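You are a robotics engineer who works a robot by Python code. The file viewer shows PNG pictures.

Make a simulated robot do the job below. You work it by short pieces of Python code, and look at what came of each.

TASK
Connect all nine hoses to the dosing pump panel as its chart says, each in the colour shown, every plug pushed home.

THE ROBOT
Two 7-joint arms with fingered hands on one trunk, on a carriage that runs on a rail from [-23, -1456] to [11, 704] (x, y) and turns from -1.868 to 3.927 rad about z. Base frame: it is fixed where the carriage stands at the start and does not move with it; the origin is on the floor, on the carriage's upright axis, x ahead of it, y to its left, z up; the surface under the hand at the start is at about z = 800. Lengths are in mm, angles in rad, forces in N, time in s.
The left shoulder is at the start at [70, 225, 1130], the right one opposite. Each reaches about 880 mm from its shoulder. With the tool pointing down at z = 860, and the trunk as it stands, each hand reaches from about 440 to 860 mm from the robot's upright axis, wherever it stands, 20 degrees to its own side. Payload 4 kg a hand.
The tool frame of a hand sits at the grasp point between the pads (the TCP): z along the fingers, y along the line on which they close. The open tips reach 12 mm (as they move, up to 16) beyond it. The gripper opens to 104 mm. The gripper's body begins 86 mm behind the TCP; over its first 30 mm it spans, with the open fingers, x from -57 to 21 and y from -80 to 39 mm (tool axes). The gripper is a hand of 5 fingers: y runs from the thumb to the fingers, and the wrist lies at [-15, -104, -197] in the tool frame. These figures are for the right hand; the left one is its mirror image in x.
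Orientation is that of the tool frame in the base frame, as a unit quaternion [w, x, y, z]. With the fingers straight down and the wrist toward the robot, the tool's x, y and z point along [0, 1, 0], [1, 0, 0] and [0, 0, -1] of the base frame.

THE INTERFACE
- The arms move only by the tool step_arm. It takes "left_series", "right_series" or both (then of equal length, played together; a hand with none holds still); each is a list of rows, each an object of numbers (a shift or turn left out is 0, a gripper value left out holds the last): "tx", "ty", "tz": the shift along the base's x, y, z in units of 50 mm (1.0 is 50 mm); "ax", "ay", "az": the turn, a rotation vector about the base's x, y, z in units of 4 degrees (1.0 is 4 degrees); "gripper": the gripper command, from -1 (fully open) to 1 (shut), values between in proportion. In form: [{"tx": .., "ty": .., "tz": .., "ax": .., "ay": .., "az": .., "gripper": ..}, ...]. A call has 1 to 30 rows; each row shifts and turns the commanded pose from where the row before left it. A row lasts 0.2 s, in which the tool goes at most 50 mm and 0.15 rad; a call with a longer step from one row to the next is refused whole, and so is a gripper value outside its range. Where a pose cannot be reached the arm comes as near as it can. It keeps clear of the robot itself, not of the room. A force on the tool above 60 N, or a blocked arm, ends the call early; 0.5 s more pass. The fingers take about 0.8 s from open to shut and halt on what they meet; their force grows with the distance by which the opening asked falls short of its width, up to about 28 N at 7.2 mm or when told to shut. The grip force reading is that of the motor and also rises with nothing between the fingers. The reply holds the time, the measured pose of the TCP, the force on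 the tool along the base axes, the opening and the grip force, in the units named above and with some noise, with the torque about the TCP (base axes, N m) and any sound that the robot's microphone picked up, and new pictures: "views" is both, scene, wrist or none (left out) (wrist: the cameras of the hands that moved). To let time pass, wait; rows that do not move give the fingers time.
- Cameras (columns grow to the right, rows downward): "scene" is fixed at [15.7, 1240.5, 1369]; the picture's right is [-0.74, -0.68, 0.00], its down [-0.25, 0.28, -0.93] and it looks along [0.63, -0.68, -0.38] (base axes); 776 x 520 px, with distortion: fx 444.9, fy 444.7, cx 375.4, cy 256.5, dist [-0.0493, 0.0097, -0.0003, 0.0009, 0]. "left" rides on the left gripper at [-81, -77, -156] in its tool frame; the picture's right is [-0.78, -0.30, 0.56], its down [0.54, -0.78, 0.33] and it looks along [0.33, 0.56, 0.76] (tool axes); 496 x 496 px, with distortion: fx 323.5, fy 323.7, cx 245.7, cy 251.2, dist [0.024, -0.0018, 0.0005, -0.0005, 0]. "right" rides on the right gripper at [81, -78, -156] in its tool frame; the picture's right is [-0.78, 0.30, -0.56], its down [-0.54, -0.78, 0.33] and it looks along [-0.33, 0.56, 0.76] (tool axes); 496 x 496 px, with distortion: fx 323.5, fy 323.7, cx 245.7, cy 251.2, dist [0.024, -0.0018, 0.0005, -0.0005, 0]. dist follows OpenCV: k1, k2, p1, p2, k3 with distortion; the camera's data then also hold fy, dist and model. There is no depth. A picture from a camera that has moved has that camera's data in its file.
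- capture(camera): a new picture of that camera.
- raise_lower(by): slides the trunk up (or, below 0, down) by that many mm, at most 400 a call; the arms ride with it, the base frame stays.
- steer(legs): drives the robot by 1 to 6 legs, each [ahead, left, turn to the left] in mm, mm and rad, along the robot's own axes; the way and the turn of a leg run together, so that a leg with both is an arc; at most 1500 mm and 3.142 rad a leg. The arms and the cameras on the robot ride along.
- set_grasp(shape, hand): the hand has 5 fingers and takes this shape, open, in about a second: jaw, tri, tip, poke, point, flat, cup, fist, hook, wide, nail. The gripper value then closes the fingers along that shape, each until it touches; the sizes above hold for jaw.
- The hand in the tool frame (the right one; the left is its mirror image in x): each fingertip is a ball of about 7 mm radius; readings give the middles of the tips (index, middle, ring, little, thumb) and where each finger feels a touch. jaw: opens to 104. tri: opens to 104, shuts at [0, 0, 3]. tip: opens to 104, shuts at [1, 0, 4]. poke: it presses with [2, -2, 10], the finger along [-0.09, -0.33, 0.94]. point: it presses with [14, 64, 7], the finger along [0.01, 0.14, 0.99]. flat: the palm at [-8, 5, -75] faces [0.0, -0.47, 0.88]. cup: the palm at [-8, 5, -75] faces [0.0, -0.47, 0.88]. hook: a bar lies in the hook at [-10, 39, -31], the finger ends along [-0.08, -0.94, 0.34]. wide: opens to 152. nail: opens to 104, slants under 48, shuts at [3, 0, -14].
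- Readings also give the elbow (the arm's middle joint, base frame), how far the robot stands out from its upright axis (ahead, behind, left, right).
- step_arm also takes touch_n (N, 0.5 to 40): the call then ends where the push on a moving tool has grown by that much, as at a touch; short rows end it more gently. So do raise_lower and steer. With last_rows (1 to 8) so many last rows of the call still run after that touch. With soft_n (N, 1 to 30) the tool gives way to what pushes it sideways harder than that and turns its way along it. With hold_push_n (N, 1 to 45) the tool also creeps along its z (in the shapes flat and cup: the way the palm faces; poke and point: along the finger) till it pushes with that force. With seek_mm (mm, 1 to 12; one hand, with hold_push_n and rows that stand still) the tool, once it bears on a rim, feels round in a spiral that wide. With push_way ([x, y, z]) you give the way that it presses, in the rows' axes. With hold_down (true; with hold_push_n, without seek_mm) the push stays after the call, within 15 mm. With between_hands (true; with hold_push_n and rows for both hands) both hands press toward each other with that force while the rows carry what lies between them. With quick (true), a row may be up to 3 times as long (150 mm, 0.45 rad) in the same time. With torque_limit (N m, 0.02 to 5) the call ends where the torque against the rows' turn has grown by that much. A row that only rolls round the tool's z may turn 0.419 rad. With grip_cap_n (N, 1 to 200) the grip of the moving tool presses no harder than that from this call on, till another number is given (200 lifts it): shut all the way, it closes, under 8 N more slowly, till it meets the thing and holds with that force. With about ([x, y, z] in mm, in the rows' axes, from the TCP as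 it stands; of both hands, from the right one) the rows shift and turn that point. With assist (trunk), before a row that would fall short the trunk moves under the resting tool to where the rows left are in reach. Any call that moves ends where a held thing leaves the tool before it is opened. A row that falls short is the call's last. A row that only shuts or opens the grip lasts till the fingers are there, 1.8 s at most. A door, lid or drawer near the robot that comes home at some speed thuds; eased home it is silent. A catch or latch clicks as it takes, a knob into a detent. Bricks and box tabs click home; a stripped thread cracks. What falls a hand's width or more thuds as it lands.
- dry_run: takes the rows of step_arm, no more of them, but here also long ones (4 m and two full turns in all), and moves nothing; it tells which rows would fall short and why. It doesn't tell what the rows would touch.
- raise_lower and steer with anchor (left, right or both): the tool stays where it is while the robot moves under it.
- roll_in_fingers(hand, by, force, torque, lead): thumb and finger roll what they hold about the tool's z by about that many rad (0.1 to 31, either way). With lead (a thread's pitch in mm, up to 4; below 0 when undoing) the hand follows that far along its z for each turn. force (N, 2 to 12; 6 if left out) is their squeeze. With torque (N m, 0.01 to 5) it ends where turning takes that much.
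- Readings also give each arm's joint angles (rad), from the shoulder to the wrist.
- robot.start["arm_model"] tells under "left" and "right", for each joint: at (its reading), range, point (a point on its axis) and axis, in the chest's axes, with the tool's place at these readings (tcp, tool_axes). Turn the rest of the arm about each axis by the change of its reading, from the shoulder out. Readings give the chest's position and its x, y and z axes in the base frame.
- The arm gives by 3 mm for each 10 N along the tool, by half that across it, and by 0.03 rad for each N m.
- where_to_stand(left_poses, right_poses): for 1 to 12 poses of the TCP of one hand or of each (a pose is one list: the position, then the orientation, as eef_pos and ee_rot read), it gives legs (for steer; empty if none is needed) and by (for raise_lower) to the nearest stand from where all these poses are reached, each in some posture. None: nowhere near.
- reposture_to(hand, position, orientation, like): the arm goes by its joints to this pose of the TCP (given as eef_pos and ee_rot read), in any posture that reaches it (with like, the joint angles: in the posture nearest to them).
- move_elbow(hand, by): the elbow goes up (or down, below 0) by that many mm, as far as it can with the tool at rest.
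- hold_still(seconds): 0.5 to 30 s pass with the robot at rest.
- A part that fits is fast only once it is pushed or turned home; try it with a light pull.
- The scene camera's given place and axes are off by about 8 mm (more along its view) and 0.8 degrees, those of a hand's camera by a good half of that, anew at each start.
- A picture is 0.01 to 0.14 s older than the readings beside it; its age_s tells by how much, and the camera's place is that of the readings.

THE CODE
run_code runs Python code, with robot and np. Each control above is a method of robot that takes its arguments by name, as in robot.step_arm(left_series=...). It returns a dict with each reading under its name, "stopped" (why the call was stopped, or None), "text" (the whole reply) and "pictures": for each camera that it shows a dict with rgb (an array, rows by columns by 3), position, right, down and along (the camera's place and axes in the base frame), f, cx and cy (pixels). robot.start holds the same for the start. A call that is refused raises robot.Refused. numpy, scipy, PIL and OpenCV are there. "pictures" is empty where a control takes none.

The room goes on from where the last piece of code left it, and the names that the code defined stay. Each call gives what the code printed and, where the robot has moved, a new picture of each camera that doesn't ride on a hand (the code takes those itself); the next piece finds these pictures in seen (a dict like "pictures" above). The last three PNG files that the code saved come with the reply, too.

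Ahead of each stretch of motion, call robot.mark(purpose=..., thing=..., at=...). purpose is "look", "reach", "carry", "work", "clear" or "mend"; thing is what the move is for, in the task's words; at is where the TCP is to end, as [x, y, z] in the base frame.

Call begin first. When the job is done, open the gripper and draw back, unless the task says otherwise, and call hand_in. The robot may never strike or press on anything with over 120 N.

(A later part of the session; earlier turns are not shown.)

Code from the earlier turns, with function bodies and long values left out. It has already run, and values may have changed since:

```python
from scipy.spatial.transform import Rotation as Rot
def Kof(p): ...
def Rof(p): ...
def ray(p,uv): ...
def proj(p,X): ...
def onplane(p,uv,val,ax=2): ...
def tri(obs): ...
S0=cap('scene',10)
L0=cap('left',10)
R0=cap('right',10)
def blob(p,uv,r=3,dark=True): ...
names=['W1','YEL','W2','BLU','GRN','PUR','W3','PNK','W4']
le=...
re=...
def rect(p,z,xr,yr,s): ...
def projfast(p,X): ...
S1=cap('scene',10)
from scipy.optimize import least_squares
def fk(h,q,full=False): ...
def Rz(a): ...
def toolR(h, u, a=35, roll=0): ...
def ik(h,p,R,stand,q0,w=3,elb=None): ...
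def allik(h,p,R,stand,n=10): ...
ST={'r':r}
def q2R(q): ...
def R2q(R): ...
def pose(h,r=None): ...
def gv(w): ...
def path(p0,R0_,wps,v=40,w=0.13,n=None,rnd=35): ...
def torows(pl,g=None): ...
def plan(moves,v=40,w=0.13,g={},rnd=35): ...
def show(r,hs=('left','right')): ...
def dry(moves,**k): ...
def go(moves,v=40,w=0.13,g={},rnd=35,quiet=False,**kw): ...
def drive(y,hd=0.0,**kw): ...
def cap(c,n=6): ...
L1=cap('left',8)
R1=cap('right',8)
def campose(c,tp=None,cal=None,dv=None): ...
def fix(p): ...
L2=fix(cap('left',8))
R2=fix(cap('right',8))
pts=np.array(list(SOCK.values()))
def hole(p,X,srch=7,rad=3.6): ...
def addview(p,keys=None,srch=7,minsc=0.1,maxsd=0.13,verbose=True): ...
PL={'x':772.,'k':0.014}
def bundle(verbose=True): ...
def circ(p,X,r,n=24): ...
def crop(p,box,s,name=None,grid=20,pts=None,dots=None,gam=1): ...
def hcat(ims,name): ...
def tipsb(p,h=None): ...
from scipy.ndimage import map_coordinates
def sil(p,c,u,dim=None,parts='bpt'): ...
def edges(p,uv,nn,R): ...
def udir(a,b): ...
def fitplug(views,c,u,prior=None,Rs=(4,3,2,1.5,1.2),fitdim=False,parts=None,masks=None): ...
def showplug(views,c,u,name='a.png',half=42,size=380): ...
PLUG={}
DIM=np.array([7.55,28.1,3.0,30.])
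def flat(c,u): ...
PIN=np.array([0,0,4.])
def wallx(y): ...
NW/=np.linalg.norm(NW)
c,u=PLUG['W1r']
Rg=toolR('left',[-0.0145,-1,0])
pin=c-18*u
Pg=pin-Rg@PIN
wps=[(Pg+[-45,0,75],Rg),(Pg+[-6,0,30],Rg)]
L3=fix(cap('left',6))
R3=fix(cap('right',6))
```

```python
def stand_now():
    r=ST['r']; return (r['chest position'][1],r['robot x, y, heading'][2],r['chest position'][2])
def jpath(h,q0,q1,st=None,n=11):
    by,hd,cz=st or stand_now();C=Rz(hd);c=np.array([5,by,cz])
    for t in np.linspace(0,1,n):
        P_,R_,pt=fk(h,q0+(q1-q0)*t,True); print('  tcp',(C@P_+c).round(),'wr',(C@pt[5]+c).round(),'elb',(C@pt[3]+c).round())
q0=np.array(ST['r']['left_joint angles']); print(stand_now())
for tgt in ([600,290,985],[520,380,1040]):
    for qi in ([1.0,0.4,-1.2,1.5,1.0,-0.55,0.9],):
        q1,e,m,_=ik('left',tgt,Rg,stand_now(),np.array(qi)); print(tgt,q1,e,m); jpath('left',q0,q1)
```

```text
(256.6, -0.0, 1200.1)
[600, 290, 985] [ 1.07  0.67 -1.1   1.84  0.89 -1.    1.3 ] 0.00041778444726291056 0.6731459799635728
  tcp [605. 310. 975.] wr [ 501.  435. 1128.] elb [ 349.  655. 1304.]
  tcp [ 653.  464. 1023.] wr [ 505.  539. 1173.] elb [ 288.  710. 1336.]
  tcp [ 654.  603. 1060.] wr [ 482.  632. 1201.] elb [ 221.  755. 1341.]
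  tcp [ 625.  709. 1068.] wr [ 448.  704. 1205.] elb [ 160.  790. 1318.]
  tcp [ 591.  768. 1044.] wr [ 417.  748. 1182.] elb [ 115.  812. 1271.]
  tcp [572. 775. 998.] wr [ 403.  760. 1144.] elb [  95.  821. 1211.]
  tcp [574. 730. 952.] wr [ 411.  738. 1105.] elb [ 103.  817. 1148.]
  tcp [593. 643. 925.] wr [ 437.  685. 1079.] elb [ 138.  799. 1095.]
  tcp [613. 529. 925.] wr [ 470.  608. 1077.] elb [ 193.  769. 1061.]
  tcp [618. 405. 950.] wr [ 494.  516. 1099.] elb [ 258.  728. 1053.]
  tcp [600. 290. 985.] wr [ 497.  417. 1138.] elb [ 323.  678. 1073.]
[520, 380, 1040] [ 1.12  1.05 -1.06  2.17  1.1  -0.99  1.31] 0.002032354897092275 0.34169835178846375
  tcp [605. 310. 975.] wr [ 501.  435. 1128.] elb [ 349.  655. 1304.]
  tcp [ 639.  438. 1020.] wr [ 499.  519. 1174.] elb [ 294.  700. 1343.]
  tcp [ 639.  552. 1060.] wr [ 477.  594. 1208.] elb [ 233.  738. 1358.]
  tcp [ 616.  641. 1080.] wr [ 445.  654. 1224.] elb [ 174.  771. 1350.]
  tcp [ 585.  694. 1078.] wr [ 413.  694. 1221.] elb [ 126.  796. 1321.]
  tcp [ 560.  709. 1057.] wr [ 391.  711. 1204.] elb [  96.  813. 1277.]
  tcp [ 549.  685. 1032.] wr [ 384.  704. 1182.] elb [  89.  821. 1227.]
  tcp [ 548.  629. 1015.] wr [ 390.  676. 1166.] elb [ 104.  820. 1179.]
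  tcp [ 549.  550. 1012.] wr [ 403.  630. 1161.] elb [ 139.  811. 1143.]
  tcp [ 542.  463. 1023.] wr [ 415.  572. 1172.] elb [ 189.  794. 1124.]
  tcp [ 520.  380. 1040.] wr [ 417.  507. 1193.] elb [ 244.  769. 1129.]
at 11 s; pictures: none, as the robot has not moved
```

```python
for mid in ([450,470,1060],[470,520,1060]):
    qa,e,m,_=ik('left',mid,Rg,stand_now(),np.array([-0.3,2.0,0.2,2.3,1.5,-0.4,1.4]),w=0.01); print(mid,qa,e,m)
    for tgt in (mid,[540,380,1020]):
        q1,e,m,_=ik('left',tgt,Rg,stand_now(),np.array([1.0,0.4,-1.2,1.5,1.0,-0.55,0.9])); print(tgt,q1,e,m); jpath('left',qa,q1,n=7)
```

```text
[450, 470, 1060] [-0.26  1.84  0.18  2.34  1.47 -0.49  1.16] 3.907275318890682e-06 0.17772594254885732
[450, 470, 1060] [ 0.76  1.47 -0.68  2.34  1.41 -0.84  1.08] 0.004386433002926797 0.17776467278672392
  tcp [ 450.  470. 1060.] wr [ 347.  597. 1213.] elb [ 118.  809. 1285.]
  tcp [ 451.  488. 1062.] wr [ 342.  609. 1214.] elb [ 101.  814. 1268.]
  tcp [ 451.  498. 1062.] wr [ 338.  617. 1214.] elb [  91.  818. 1248.]
  tcp [ 450.  500. 1061.] wr [ 337.  619. 1212.] elb [  88.  821. 1227.]
  tcp [ 450.  495. 1060.] wr [ 338.  617. 1211.] elb [  92.  822. 1207.]
  tcp [ 450.  484. 1060.] wr [ 342.  609. 1211.] elb [ 103.  821. 1190.]
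  tcp [ 450.  470. 1060.] wr [ 347.  597. 1213.] elb [ 119.  819. 1177.]
[540, 380, 1020] [ 1.06  1.01 -1.04  2.1   1.08 -0.96  1.26] 0.0013466026921963197 0.41660674583155144
  tcp [ 450.  470. 1060.] wr [ 347.  597. 1213.] elb [ 118.  809. 1285.]
  tcp [ 466.  504. 1055.] wr [ 348.  624. 1202.] elb [  97.  819. 1243.]
  tcp [ 481.  516. 1044.] wr [ 355.  634. 1186.] elb [  96.  822. 1196.]
  tcp [ 496.  504. 1031.] wr [ 371.  626. 1171.] elb [ 114.  817. 1154.]
  tcp [ 513.  472. 1022.] wr [ 394.  600. 1161.] elb [ 150.  805. 1122.]
  tcp [ 528.  428. 1018.] wr [ 418.  559. 1162.] elb [ 198.  786. 1107.]
  tcp [ 540.  380. 1020.] wr [ 437.  507. 1173.] elb [ 250.  760. 1113.]
[470, 520, 1060] [-0.08  1.85 -0.04  2.2   1.82 -0.46  0.74] 1.3844393574810663e-05 0.31597519206786195
[470, 520, 1060] [ 0.19  1.48 -0.09  2.2   1.58 -0.85  0.83] 0.0022137775052368247 0.31600665733996713
  tcp [ 470.  520. 1060.] wr [ 367.  647. 1213.] elb [ 102.  809. 1290.]
  tcp [ 468.  522. 1060.] wr [ 366.  649. 1213.] elb [  97.  814. 1271.]
  tcp [ 468.  523. 1060.] wr [ 365.  651. 1213.] elb [  94.  818. 1251.]
  tcp [ 467.  524. 1060.] wr [ 365.  651. 1213.] elb [  93.  820. 1231.]
  tcp [ 468.  523. 1060.] wr [ 365.  651. 1213.] elb [  94.  822. 1211.]
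  tcp [ 468.  522. 1060.] wr [ 366.  649. 1213.] elb [  96.  821. 1191.]
  tcp [ 470.  520. 1060.] wr [ 367.  647. 1213.] elb [ 101.  820. 1171.]
[540, 380, 1020] [ 1.06  1.01 -1.04  2.1   1.08 -0.96  1.26] 0.0013466026921963197 0.41660674583155144
  tcp [ 470.  520. 1060.] wr [ 367.  647. 1213.] elb [ 102.  809. 1290.]
  tcp [ 474.  535. 1048.] wr [ 365.  661. 1197.] elb [  90.  819. 1244.]
  tcp [ 483.  531. 1033.] wr [ 371.  659. 1178.] elb [  95.  822. 1198.]
  tcp [ 495.  509. 1020.] wr [ 385.  640. 1164.] elb [ 118.  817. 1157.]
  tcp [ 510.  473. 1012.] wr [ 405.  607. 1157.] elb [ 154.  805. 1126.]
  tcp [ 526.  428. 1013.] wr [ 424.  561. 1160.] elb [ 200.  786. 1111.]
  tcp [ 540.  380. 1020.] wr [ 437.  507. 1173.] elb [ 250.  760. 1113.]
at 11 s; pictures: none, as the robot has not moved
```

```python
def go(moves,v=40,w=0.13,g={},rnd=35,quiet=False,check=True,**kw):
    a=plan(moves,v,w,g,rnd); n=len(list(a.values())[0])
    if check:
        b=a if n<=30 else plan(moves,v*n/27,w*n/27,g,rnd)
        t=robot.dry_run(**b)['text']
        if 'every row is in reach' not in t: raise RuntimeError(t[:600])
    for i in range(0,n,30):
        r=robot.step_arm(**{k:x[i:i+30] for k,x in a.items()},**kw); ST['r']=r
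        if r['stopped']: break
    if not quiet:
        show(r,moves.keys())
        for h,wp in moves.items():
            p,R=pose(h); Rt=[x[1] for x in wp if x[1] is not None]
            print('  err',p-np.array(wp[-1][0]),np.degrees(Rot.from_matrix(R@Rt[-1].T).magnitude()).round(2) if Rt else '')
    return r
robot.mark(purpose="mend",thing="left arm's posture for reaching the white hose",at=[540,380,1020])
r=go({'left':[([450,470,1060],Rg)]})
r=robot.reposture_to(hand='left',position=[540,380,1020],orientation=R2q(Rg),like=[1.06,1.01,-1.04,2.1,1.08,-0.96,1.26]);ST['r']=r;show(r,['left'])
dry({'left':wps})
```

```text
left [ 450.4  469.  1063.1] F [ 0.5 -0.4  0. ] w 69.8 gf 0.0 q [-0.21  2.3  -0.1   2.33  0.96 -0.    1.85] elb [ 145.  736. 1417.]
  | left joints allow a turn about the tool's z of: [6.283, -0.349]
  err [ 0.4 -1.   3.1] 0.25
left [ 540.2  379.3 1020.2] F [-0.4  0.3  0.3] w 69.8 gf 0.0 q [ 1.02  1.   -1.    2.1   1.07 -0.98  1.25] elb [ 251.  758. 1106.]
10 rows: every row is in reach
left fingertips at the last pose, as now bent (base frame): [[755.0, 209.0, 839.0], [711.0, 247.0, 875.0], [707.0, 265.0, 872.0], [706.0, 278.0, 870.0], [670.0, 211.0, 839.0]]
at 16 s; pictures: scene
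```

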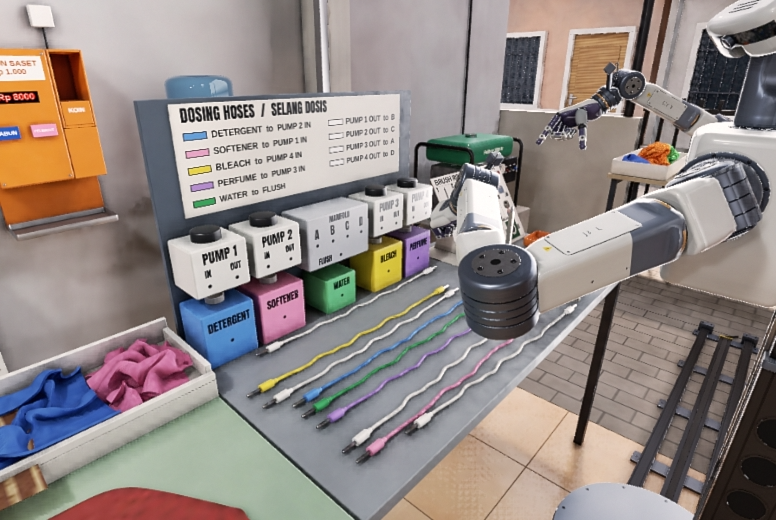

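```python
robot.mark(purpose="reach",thing="white hose at the tanks, right plug",at=Pg.round().tolist())
r=go({'left':wps})
L4=fix(cap('left',6));S4=fix(cap('scene',6));R4=fix(cap('right',6))
addview(L4,srch=5)
print(tipsb(L4))
bundle()
hcat([crop(L4,(0,0,496,496),1.6,None,50,proj(L4,pts),np.r_[sil(L4,c,u)[0],circ(L4,tipsb(L4)[0],7)]),crop(R4,(130,190,250,310),6.5,None,20,proj(R4,tipsb(R4,'left')))],'a.png')
```

```text
left [715.5 213.2 841.1] F [-0.2 -0.2  0.6] w 69.8 gf 0.1 q [ 1.02  0.23 -1.18  1.04  0.92 -0.64  0.96] elb [ 368.  541. 1030.]
  | left joints allow a turn about the tool's z of: [0.175, -1.222]
  err [ 1.83  1.7  -0.48] 0.25
left {}
[[757.23 209.13 838.09]
 [713.04 247.3  874.51]
 [710.   265.75 871.51]
 [708.58 278.11 869.94]
 [672.57 212.05 838.74]]
cost 22.880848507063437 154 {'left': array([-3.8 ,  0.24,  1.44, -0.78, -7.06, -2.88]), 'right': array([-4.52, -0.29,  0.85, -0.55,  0.92,  4.58]), 'scene': array([ 0.26,  0.4 , -4.28, -0.2 ,  1.27, -0.4 ])} {'x': np.float64(776.2533317529744), 'k': np.float64(0.014582879641623692)} sd cal [3.65 2.56 2.35 1.85 2.32 1.96 1.13 2.42 0.98 1.59 1.18 1.44 1.26 2.43 1.   1.64 1.58 1.68] sd sock [2.56 1.27 1.02]
[('scene', 18, np.float64(0.04), 'P4I', np.float64(0.1)), ('left', 16, np.float64(0.03), 'SOF', np.float64(0.09)), ('right', 3, np.float64(0.02), 'PER', np.float64(0.04)), ('left', 15, np.float64(0.03), 'P3I', np.float64(0.06)), ('right', 10, np.float64(0.04), 'P4O', np.float64(0.07)), ('left', 10, np.float64(0.04), 'PER', np.float64(0.07)), ('right', 11, np.float64(0.04), 'WAT', np.float64(0.08)), ('left', 5, np.float64(0.03), 'P3I', np.float64(0.06))]
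{'A': [777.2, 613.4, 995.8], 'B': [776.5, 565.4, 995.8], 'C': [775.8, 517.3, 995.8], 'D': [775.1, 469.4, 995.9], 'FL': [776.2, 541.4, 953.7], 'P3I': [774.0, 391.4, 986.9], 'P3O': [773.1, 331.5, 986.8], 'P4I': [771.9, 256.4, 986.8], 'P4O': [771.1, 196.5, 986.8], 'DET': [780.8, 856.8, 850.6], 'SOF': [778.7, 721.7, 850.6], 'WAT': [776.3, 541.5, 840.4], 'BLE': [773.6, 361.4, 850.6], 'PER': [771.7, 226.4, 850.6], 'P1I': [781.2, 886.8, 986.8], 'P1O': [780.4, 826.7, 986.8], 'P2I': [779.3, 751.4, 986.8], 'P2O': [778.4, 691.5, 986.8]}
at 18 s; pictures: scene, a.png
```

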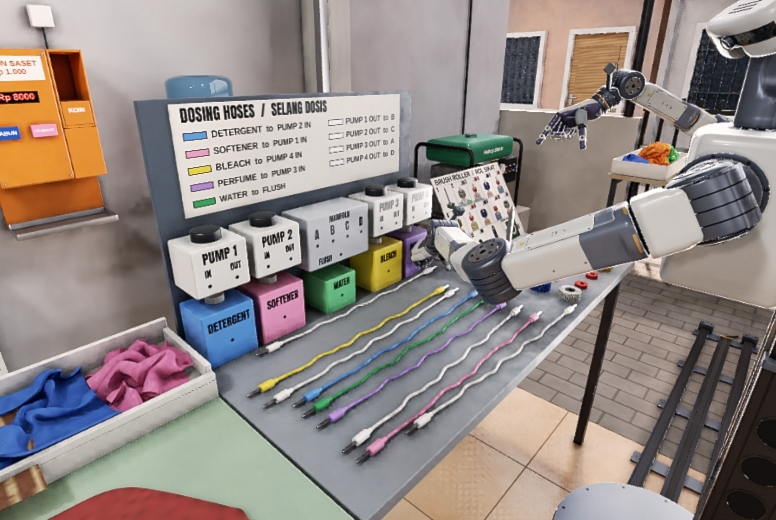

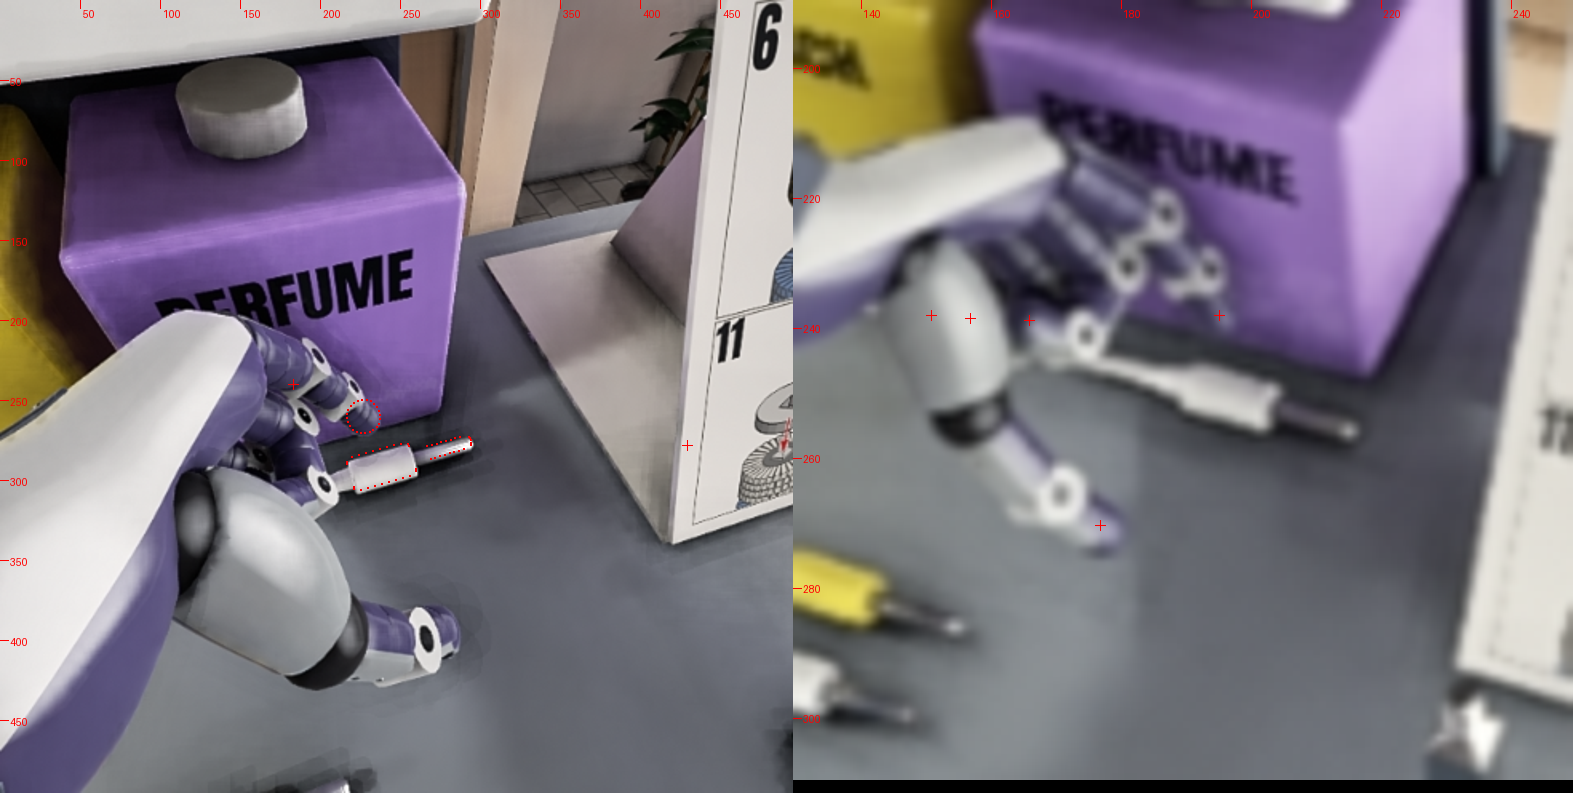

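```python
c,u,i=fitplug([S0,L2,L4,R4],*PLUG['W1r'],prior=flat,Rs=(3,2,1.5,1.2)); print(c,u,i,wallx(209)); PLUG['W1r']=(c,u)
P_,R_=pose('left'); T=tipsb(L4)
tgt=P_+np.array([wallx(209)-9.7,209,807.5])-T[0]; print(tgt)
r=go({'left':[(tgt+[0,0,18],Rg),(tgt,Rg)]},v=5,rnd=3,touch_n=3)
L5=fix(cap('left',4)); print(tipsb(L5))
crop(L5,(150,200,350,440),4,'a.png',20,None,np.r_[sil(L5,c,u)[0],circ(L5,tipsb(L5)[0],7)])
```

```text
[746.8  191.14 808.62] [-0.01 -1.    0.  ] {'rms': [0.29, 0.39, 0.29, 0.25], 'n': [45, 45, 45, 45], 'dim': array([], dtype=float64)} 771.3389013137472
[719.91 213.07 810.51]
left [717.1 213.4 812.5] F [-0.2  0.6  2.3] w 70.3 gf 0.1 q [ 1.    0.2  -1.22  0.95  0.93 -0.56  0.93] elb [ 360.  529. 1022.]
  | left_touch: [-, -, -, -, [3.9, -46.3, 10.9]]
  | left joints allow a turn about the tool's z of: [0.175, -1.222]
  err [-2.81  0.33  1.99] 0.36
[[759.08 210.56 809.72]
 [714.23 247.54 845.84]
 [711.16 265.98 842.78]
 [709.71 278.33 841.18]
 [673.69 211.58 810.36]]
at 20 s; pictures: scene, a.png
```

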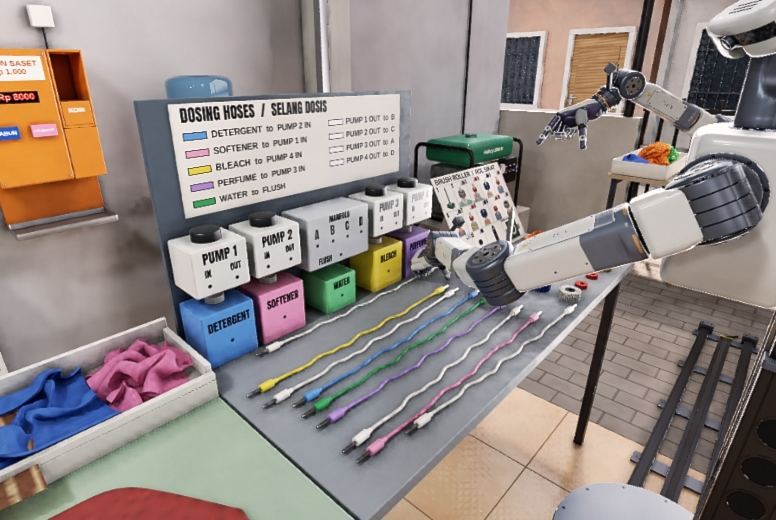

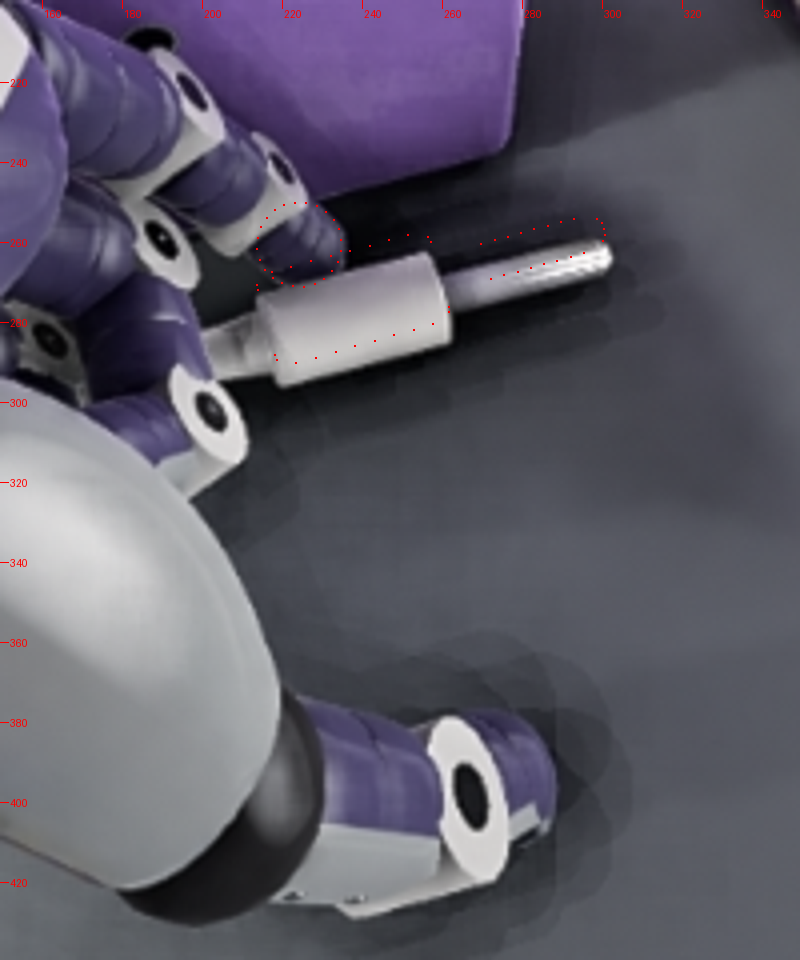

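```python
def step(h,rows,**kw):
    r=robot.step_arm(**{h+'_series':rows},**kw); ST['r']=r; return r
def row(d=(0,0,0),g=None,a=None):
    x=dict(tx=float(d[0])/50,ty=float(d[1])/50,tz=float(d[2])/50)
    if a is not None: x.update(ax=float(np.degrees(a[0])/4),ay=float(np.degrees(a[1])/4),az=float(np.degrees(a[2])/4))
    if g is not None: x['gripper']=gv(g)
    return x
r=step('left',[row((0,-0.6,0.8),62),row((0,-.6,0),52),row((0,0,0.01),42),row((0,0,-0.01),32),row((0,0,0.01),23)]); show(r,['left']); print(r['left_fingertips'])
L6=fix(cap('left',4)); print(tipsb(L6))
T=tipsb(L6)
c2,u2,i=fitplug([L6],c+[T[0][0]-14.8-c[0],0,0],u,prior=lambda c,u:[(c[2]-808.8)/.2,u[2]/.01],Rs=(5,4,3,2,1.5,1)); print(c2,u2,i)
crop(L6,(150,200,350,440),4,'a.png',20,None,np.r_[sil(L6,c2,u2)[0],circ(L6,T[0],7),circ(L6,T[4],7)])
```

```text
left [718.7 211.2 813.6] F [-0.2 -0.1  3.3] w 18.7 gf 5.8 q [ 1.    0.2  -1.22  0.96  0.93 -0.56  0.93] elb [ 360.  529. 1022.]
  | left_touch: [[1.3, 7.0, 3.3], -, -, -, [0.1, -6.6, 2.9]]
  | left joints allow a turn about the tool's z of: [0.175, -1.222]
[[-0.5, 11.1, 2.0], [8.1, -3.0, -55.0], [25.5, -6.2, -61.4], [36.2, -7.4, -68.2], [-0.8, -10.4, 1.3]]
[[729.79 209.51 812.36]
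 [715.76 249.47 853.93]
 [712.82 267.42 849.14]
 [711.77 280.1  848.54]
 [708.29 209.92 812.9 ]]
[714.14 193.44 808.81] [-0.15 -0.99  0.  ] {'rms': [0.36], 'n': [40], 'dim': array([], dtype=float64)}
at 24 s; pictures: scene, a.png
```

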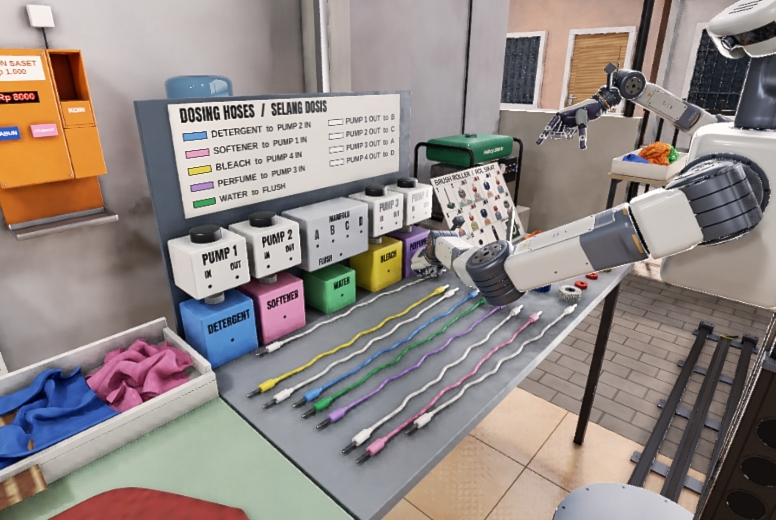

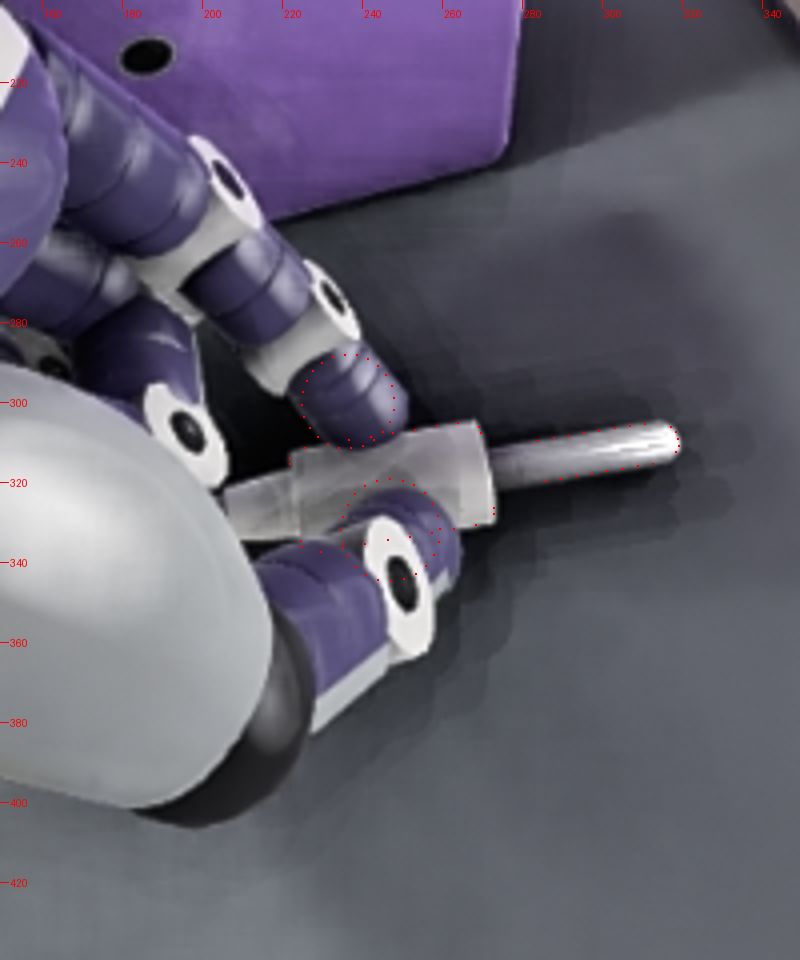

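```python
r=step('left',[row(g=30)]); show(r,['left']); print(r['left_fingertips'])
r=step('left',[row((-.7,0,-1.5)),row((-.7,0,-1.5)),row((0,0,-1)),row((0,0,-1))],touch_n=2); show(r,['left']); print(r['left_fingertips'])
L6=fix(cap('left',4)); T=tipsb(L6); print(T)
c2,u2,i=fitplug([L6],c2,u2,prior=lambda c,u:[(c[2]-808.8)/.2,u[2]/.01],Rs=(5,4,3,2,1.5,1)); print(c2,u2,i)
crop(L6,(150,200,350,440),4,'a.png',20,None,np.r_[sil(L6,c2,u2)[0],circ(L6,T[0],7),circ(L6,T[4],7)])
```

```text
left [717.9 211.8 812. ] F [-0.4  1.1  1.6] w 31.3 gf 0.0 q [ 1.    0.2  -1.22  0.95  0.93 -0.56  0.93] elb [ 360.  529. 1022.]
  | left_touch: [-, -, -, -, [4.7, -23.2, 11.3]]
  | left joints allow a turn about the tool's z of: [0.175, -1.222]
[[-0.4, 21.2, 2.8], [8.2, -3.0, -50.9], [24.3, -7.9, -58.4], [36.2, -8.3, -63.9], [-1.0, -21.0, 2.4]]
STOPPED: stopped in row 3 (left hand): the force on the tool changed by as much as was asked; the commanded pose now lies on the row's line, as far along as the tool got
left [718.2 212.1 812.9] F [ 0.7 -0.3  0.4] w 31.0 gf 0.1 q [ 1.    0.2  -1.21  0.96  0.93 -0.56  0.93] elb [ 360.  529. 1022.]
  | left_touch: [-, -, -, -, [5.2, -24.7, 12.0]]
  | left joints allow a turn about the tool's z of: [0.175, -1.222]
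  | stopped in row 3 (left hand): the force on the tool changed by as much as was asked; the commanded pose now lies on the row's line, as far along as the tool got
[[-0.1, 21.2, 4.0], [8.6, -3.8, -48.1], [24.1, -7.0, -57.2], [35.7, -7.5, -63.6], [-0.1, -23.2, 3.2]]
[[739.41 209.51 809.9 ]
 [714.38 246.76 847.34]
 [711.38 264.7  845.88]
 [711.02 277.88 844.47]
 [695.01 210.42 810.09]]
[714.05 194.31 808.82] [-0.15 -0.99  0.  ] {'rms': [0.19], 'n': [45], 'dim': array([], dtype=float64)}
at 26 s; pictures: scene, a.png
```

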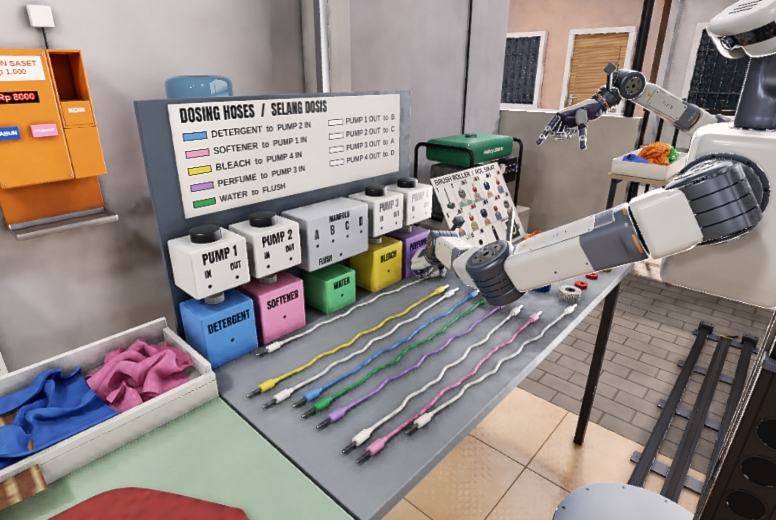

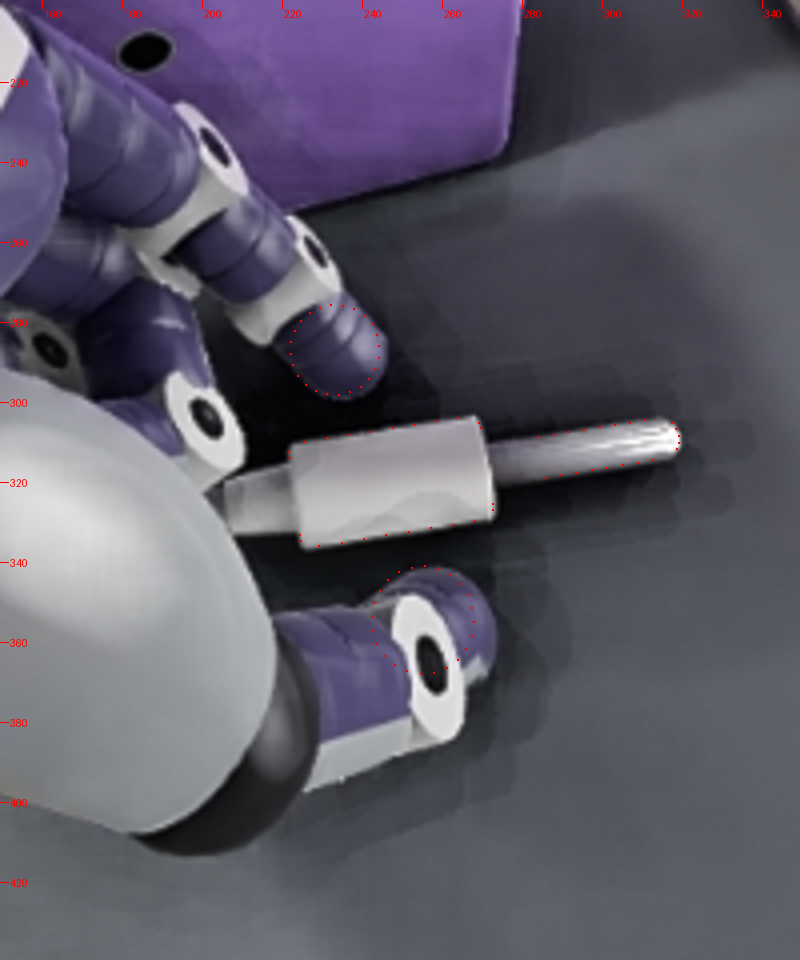

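```python
r=step('left',[row((0,0,-0.8),22),row((0,0,-0.7),0),row(g=0)]); show(r,['left']); print(r['left_fingertips'])
L7=fix(cap('left',3))
robot.mark(purpose="carry",thing="white hose, right plug to B",at=[758,565,996])
r=step('left',[row((0,0,6)),row((-5,0,12)),row((-12,5,20)),row((-12,8,20)),row((-6,5,10))]); show(r,['left']); print(r['left_fingertips'])
L8=fix(cap('left',4));R8=fix(cap('right',4)); T=tipsb(L8); print(T)
m=proj(R8,T[0])
hcat([crop(L7,(170,250,350,400),3.2,None,20),crop(L8,(170,250,350,400),3.2,None,20),crop(R8,(m[0]-50,m[1]-40,m[0]+40,m[1]+50),5.3)],'a.png')
```

```text
left [717.3 210.9 812.5] F [-0.4 -0.2  1.7] w 16.0 gf 21.3 q [ 1.    0.2  -1.21  0.96  0.92 -0.56  0.94] elb [ 362.  532. 1020.]
  | left_touch: [[-1.1, 7.6, 3.1], -, -, -, [1.0, -5.8, 2.9]]
  | left joints allow a turn about the tool's z of: [0.175, -1.222]
[[-2.6, 11.0, 2.1], [9.1, -3.5, -56.6], [25.7, -7.0, -62.7], [37.1, -7.1, -69.1], [1.7, -10.6, 0.9]]
STOPPED: stopped in row 4 (left hand): the held thing left the tool; the commanded pose is now the measured one
left [706.8 213.6 837. ] F [-0.2  0.8 -0.4] w 1.5 gf 0.0 q [ 0.99  0.26 -1.19  1.1   0.85 -0.64  1.02] elb [ 360.  550. 1024.]
  | left joints allow a turn about the tool's z of: [0.175, -1.396]
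  | stopped in row 4 (left hand): the held thing left the tool; the commanded pose is now the measured one
[[-1.3, 9.4, 4.5], [9.3, -3.1, -47.2], [25.2, -7.0, -55.8], [36.3, -8.5, -62.9], [-0.2, -7.3, 3.2]]
[[716.18 209.83 834.14]
 [703.88 248.32 870.32]
 [700.24 266.33 868.22]
 [698.93 279.51 867.66]
 [699.5  211.7  834.43]]
at 29 s; pictures: scene, a.png
```

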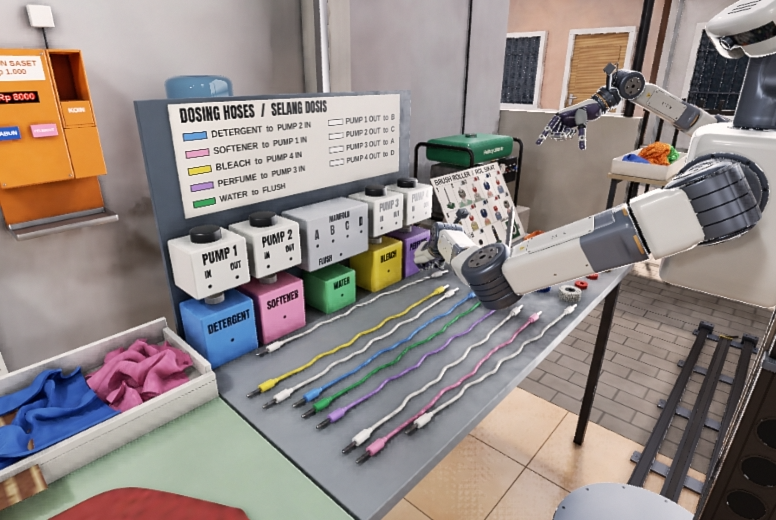

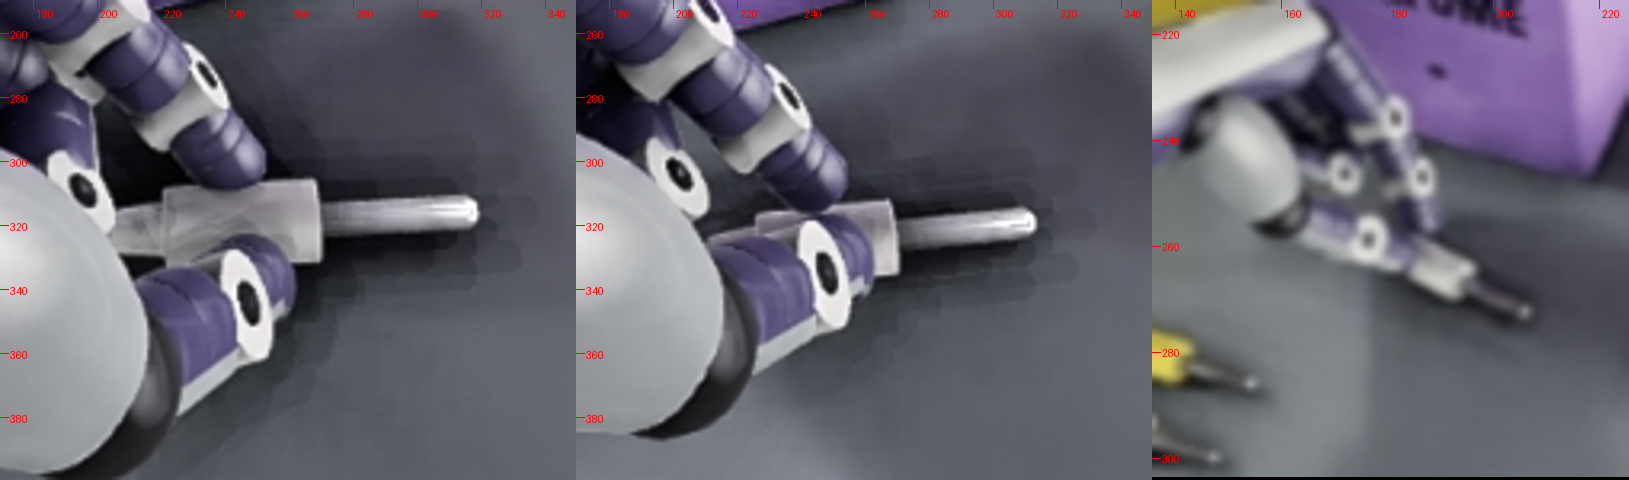

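```python
robot.mark(purpose="mend",thing="white hose, right plug",at=[712,212,812])
r=go({'left':[([692,212,850],Rg)]},v=15,quiet=True)
r=robot.set_grasp(shape='nail',hand='left'); ST['r']=r; print(r['left_fingertips'])
r=step('left',[row(g=27)]); show(r,['left']); print(r['left_fingertips'])
L9=fix(cap('left',4));R9=fix(cap('right',8));S9=fix(cap('scene',8)); T=tipsb(L9); print(T)
c2,u2,i=fitplug([L9,R9],c2,u2,prior=flat,Rs=(6,5,4,3,2,1.5,1)); print(c2,u2,i)
m=proj(R9,T[0]);n=proj(S9,T[0])
hcat([crop(L9,(130,190,330,400),3.2,None,20,None,np.r_[sil(L9,c2,u2)[0],circ(L9,T[0],7),circ(L9,T[4],7)]),crop(R9,(m[0]-50,m[1]-40,m[0]+40,m[1]+50),6),crop(S9,(n[0]-30,n[1]-30,n[0]+20,n[1]+30),8)],'a.png')
```

```text
[[-0.2, 54.3, 4.4], [9.0, -1.6, -49.1], [25.2, -7.0, -58.8], [36.6, -7.5, -64.3], [2.5, -52.7, 3.1]]
left [691.5 214.  850.1] F [ 0.3 -0.6  0.1] w 25.2 gf 0.0 q [ 0.98  0.29 -1.18  1.2   0.81 -0.7   1.09] elb [ 353.  559. 1023.]
  | left joints allow a turn about the tool's z of: [0.349, -1.571]
[[-2.6, 17.6, -14.7], [9.2, -4.0, -48.6], [24.0, -6.9, -56.8], [36.0, -7.8, -63.1], [-1.9, -19.1, -16.5]]
[[709.18 220.11 863.62]
 [687.92 249.44 884.65]
 [685.2  266.29 882.89]
 [684.44 279.75 881.18]
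 [672.5  222.11 864.73]]
[711.19 194.63 808.31] [-0.05 -1.    0.  ] {'rms': [0.55, 0.44], 'n': [32, 32], 'dim': array([], dtype=float64)}
at 33 s; pictures: scene, a.png
```

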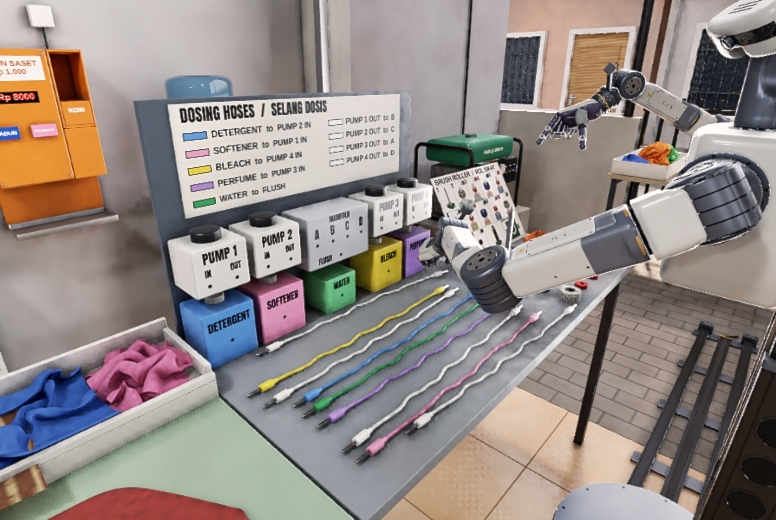

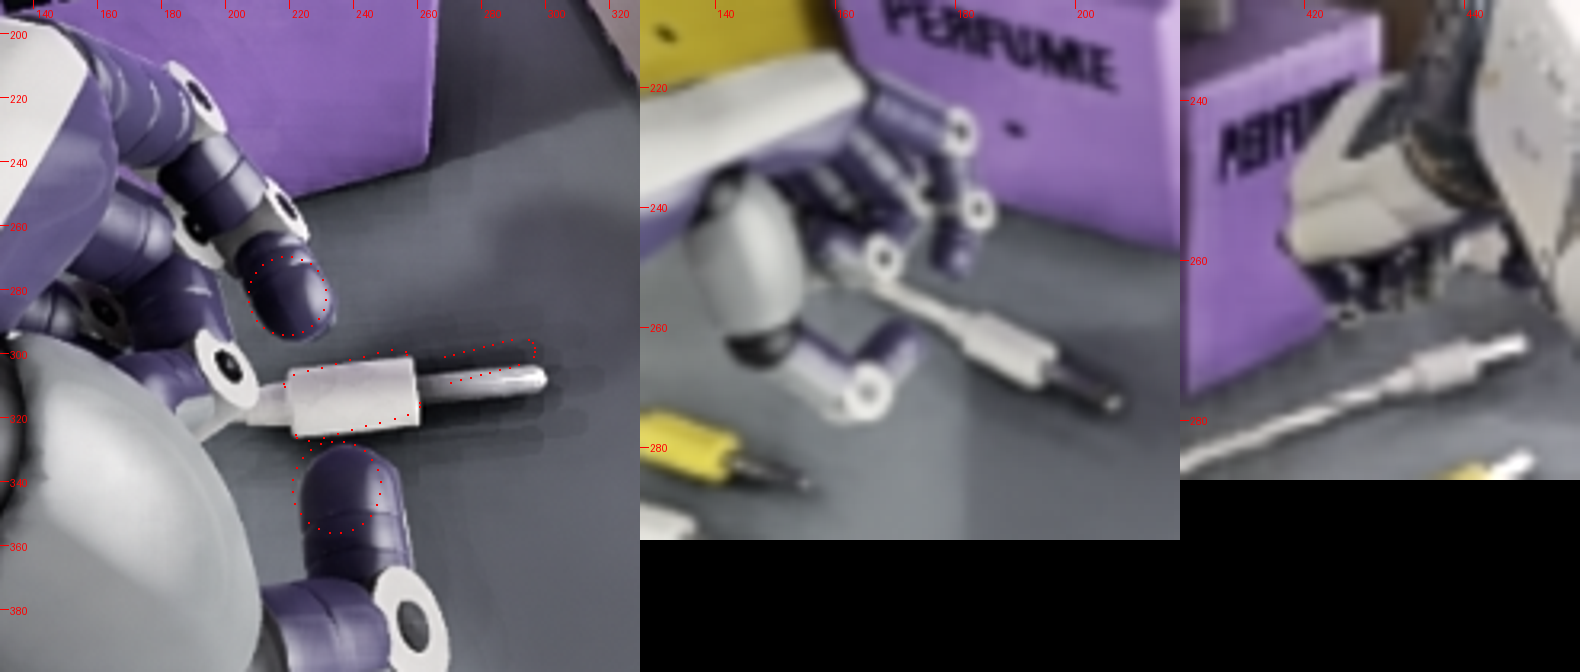

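```python
n=proj(S9,R9['position']);n2=proj(S9,L9['position']);n3=proj(R9,L9['position']);print(n,n2,n3)
hcat([crop(S9,(520,50,660,170),5.5,None,20,n),crop(S9,(400,180,500,300),5.5,None,20,n2)],'a.png')
crop(R9,(0,60,250,330),4,'b.png',20,n3)
n=proj(S0,R0['position']);crop(S0,(490,0,640,120),6,'c.png',20,n)
```

```text
[604.06  76.36] [464.66 212.77] [123.48 226.68]
at 33 s; pictures: a.png, b.png, c.png
```

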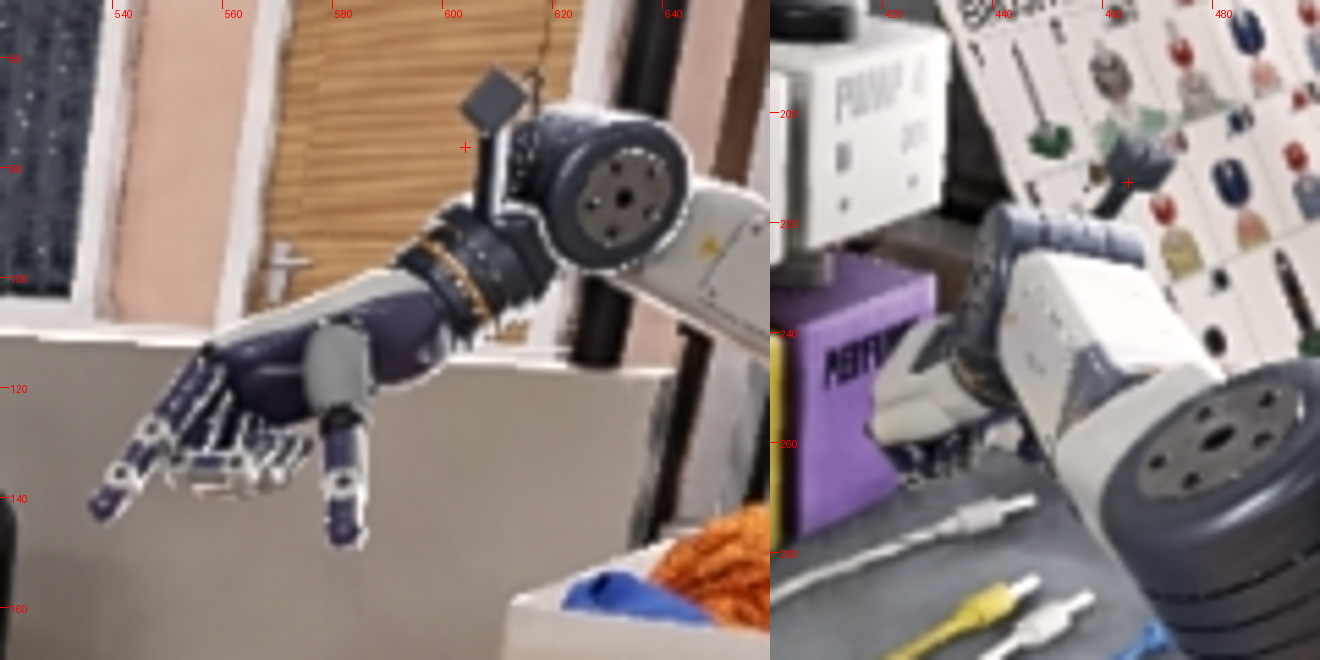

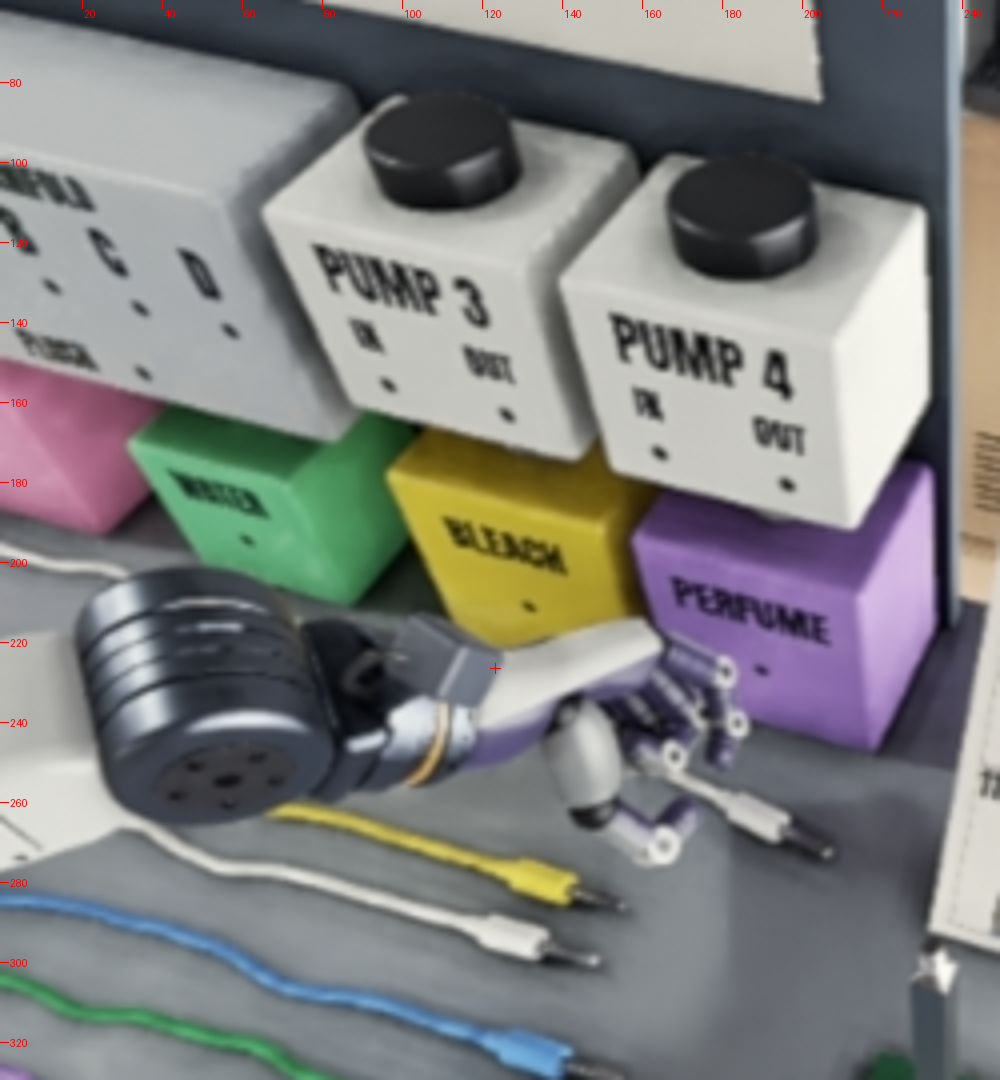

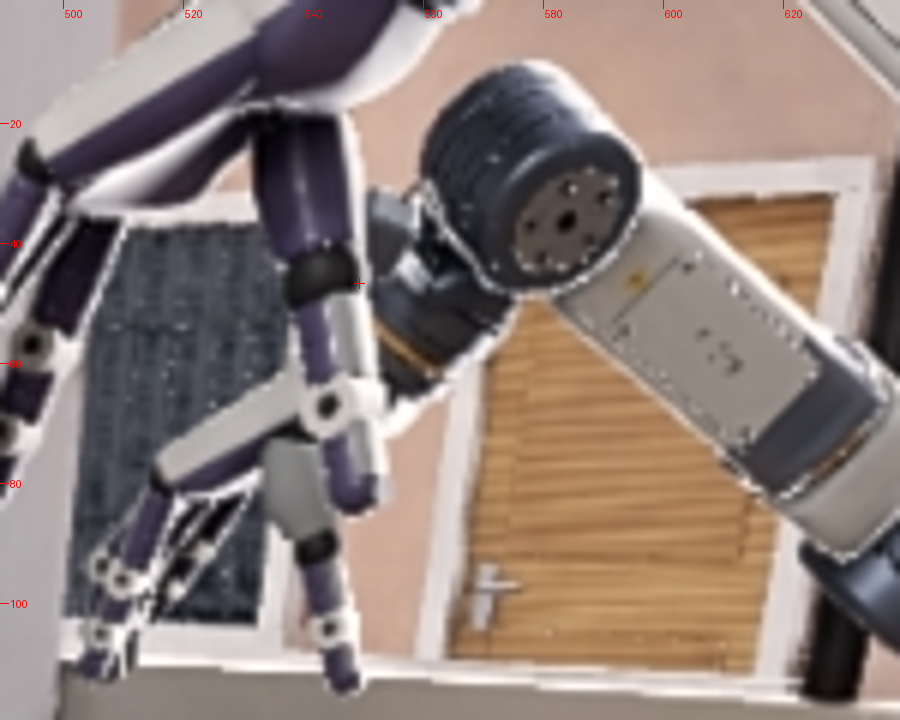

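```python
P_,R_=pose('left',L9['r'])
def intool(X): return R_.T@(X-P_)
def px(u,v,box,s): return (box[0]+u/s-.5,box[1]+v/s-.5)
bl=(130,190);br=(0,60)
for nm,a,b in [('mid DIP',(229,365),(672,756)),('idx DIP',(286,211),(738,722)),('idx PIP',(200,97),(725,672)),('thumb IP',(414,627),(664,846))]:
    X,res=tri([(L9,px(*a,bl,3.2)),(R9,px(*b,br,4))]); print(nm,intool(X),res)
X,res=tri([(S9,px(1138-770,162,(400,180),5.5)),(R9,px(448,662,br,4))]);print('cam',intool(X),res)
S1['cam']='scene';fix(S1);P1,R1_=pose('left',robot.start)
for nm,uv,xt in [('little PIP',(1010-800,253),50),('little DIP',(1077-800,245),47),('ring PIP',(1003-800,286),37),('ring DIP',(1090-800,278),35),('mid PIP',(1001-800,312),19),('mid DIP',(1100-800,305),18)]:
    d=R1_.T@ray(S1,px(*uv,(455,0),5));o=R1_.T@(S1['position']-P1);print(nm,o+d*(xt-o[0])/d[0])
c2,u2,i=fitplug([L9,R9],c2,[-0.22,-1,0],prior=flat,Rs=(4,3,2,1.5,1)); print(c2,u2,i)
hcat([crop(S1,(480,20,535,90),12,None,10),showplug([L9],c2,u2,None,size=600)[0]],'a.png')
```

```text
mid DIP [  1.56   0.57 -31.93] [0.82 0.82]
idx DIP [ -8.02  33.32 -15.41] [0.07 0.07]
idx PIP [-11.05  47.01 -37.35] [0.69 0.69]
thumb IP [ -8.   -43.53 -17.7 ] [0.01 0.01]
cam [ -86.25  -86.74 -169.85] [1.04 1.04]
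little PIP [ 50.    11.36 -46.8 ]
little DIP [ 47.   -10.85 -48.64]
ring PIP [ 37.    20.02 -37.35]
ring DIP [ 35.   -10.46 -39.18]
mid PIP [ 19.    29.79 -29.82]
mid DIP [ 18.    -6.48 -31.48]
[708.26 194.72 808.51] [-0.22 -0.98  0.02] {'rms': [0.2, 0.42], 'n': [45, 40], 'dim': array([], dtype=float64)}
at 33 s; pictures: a.png
```

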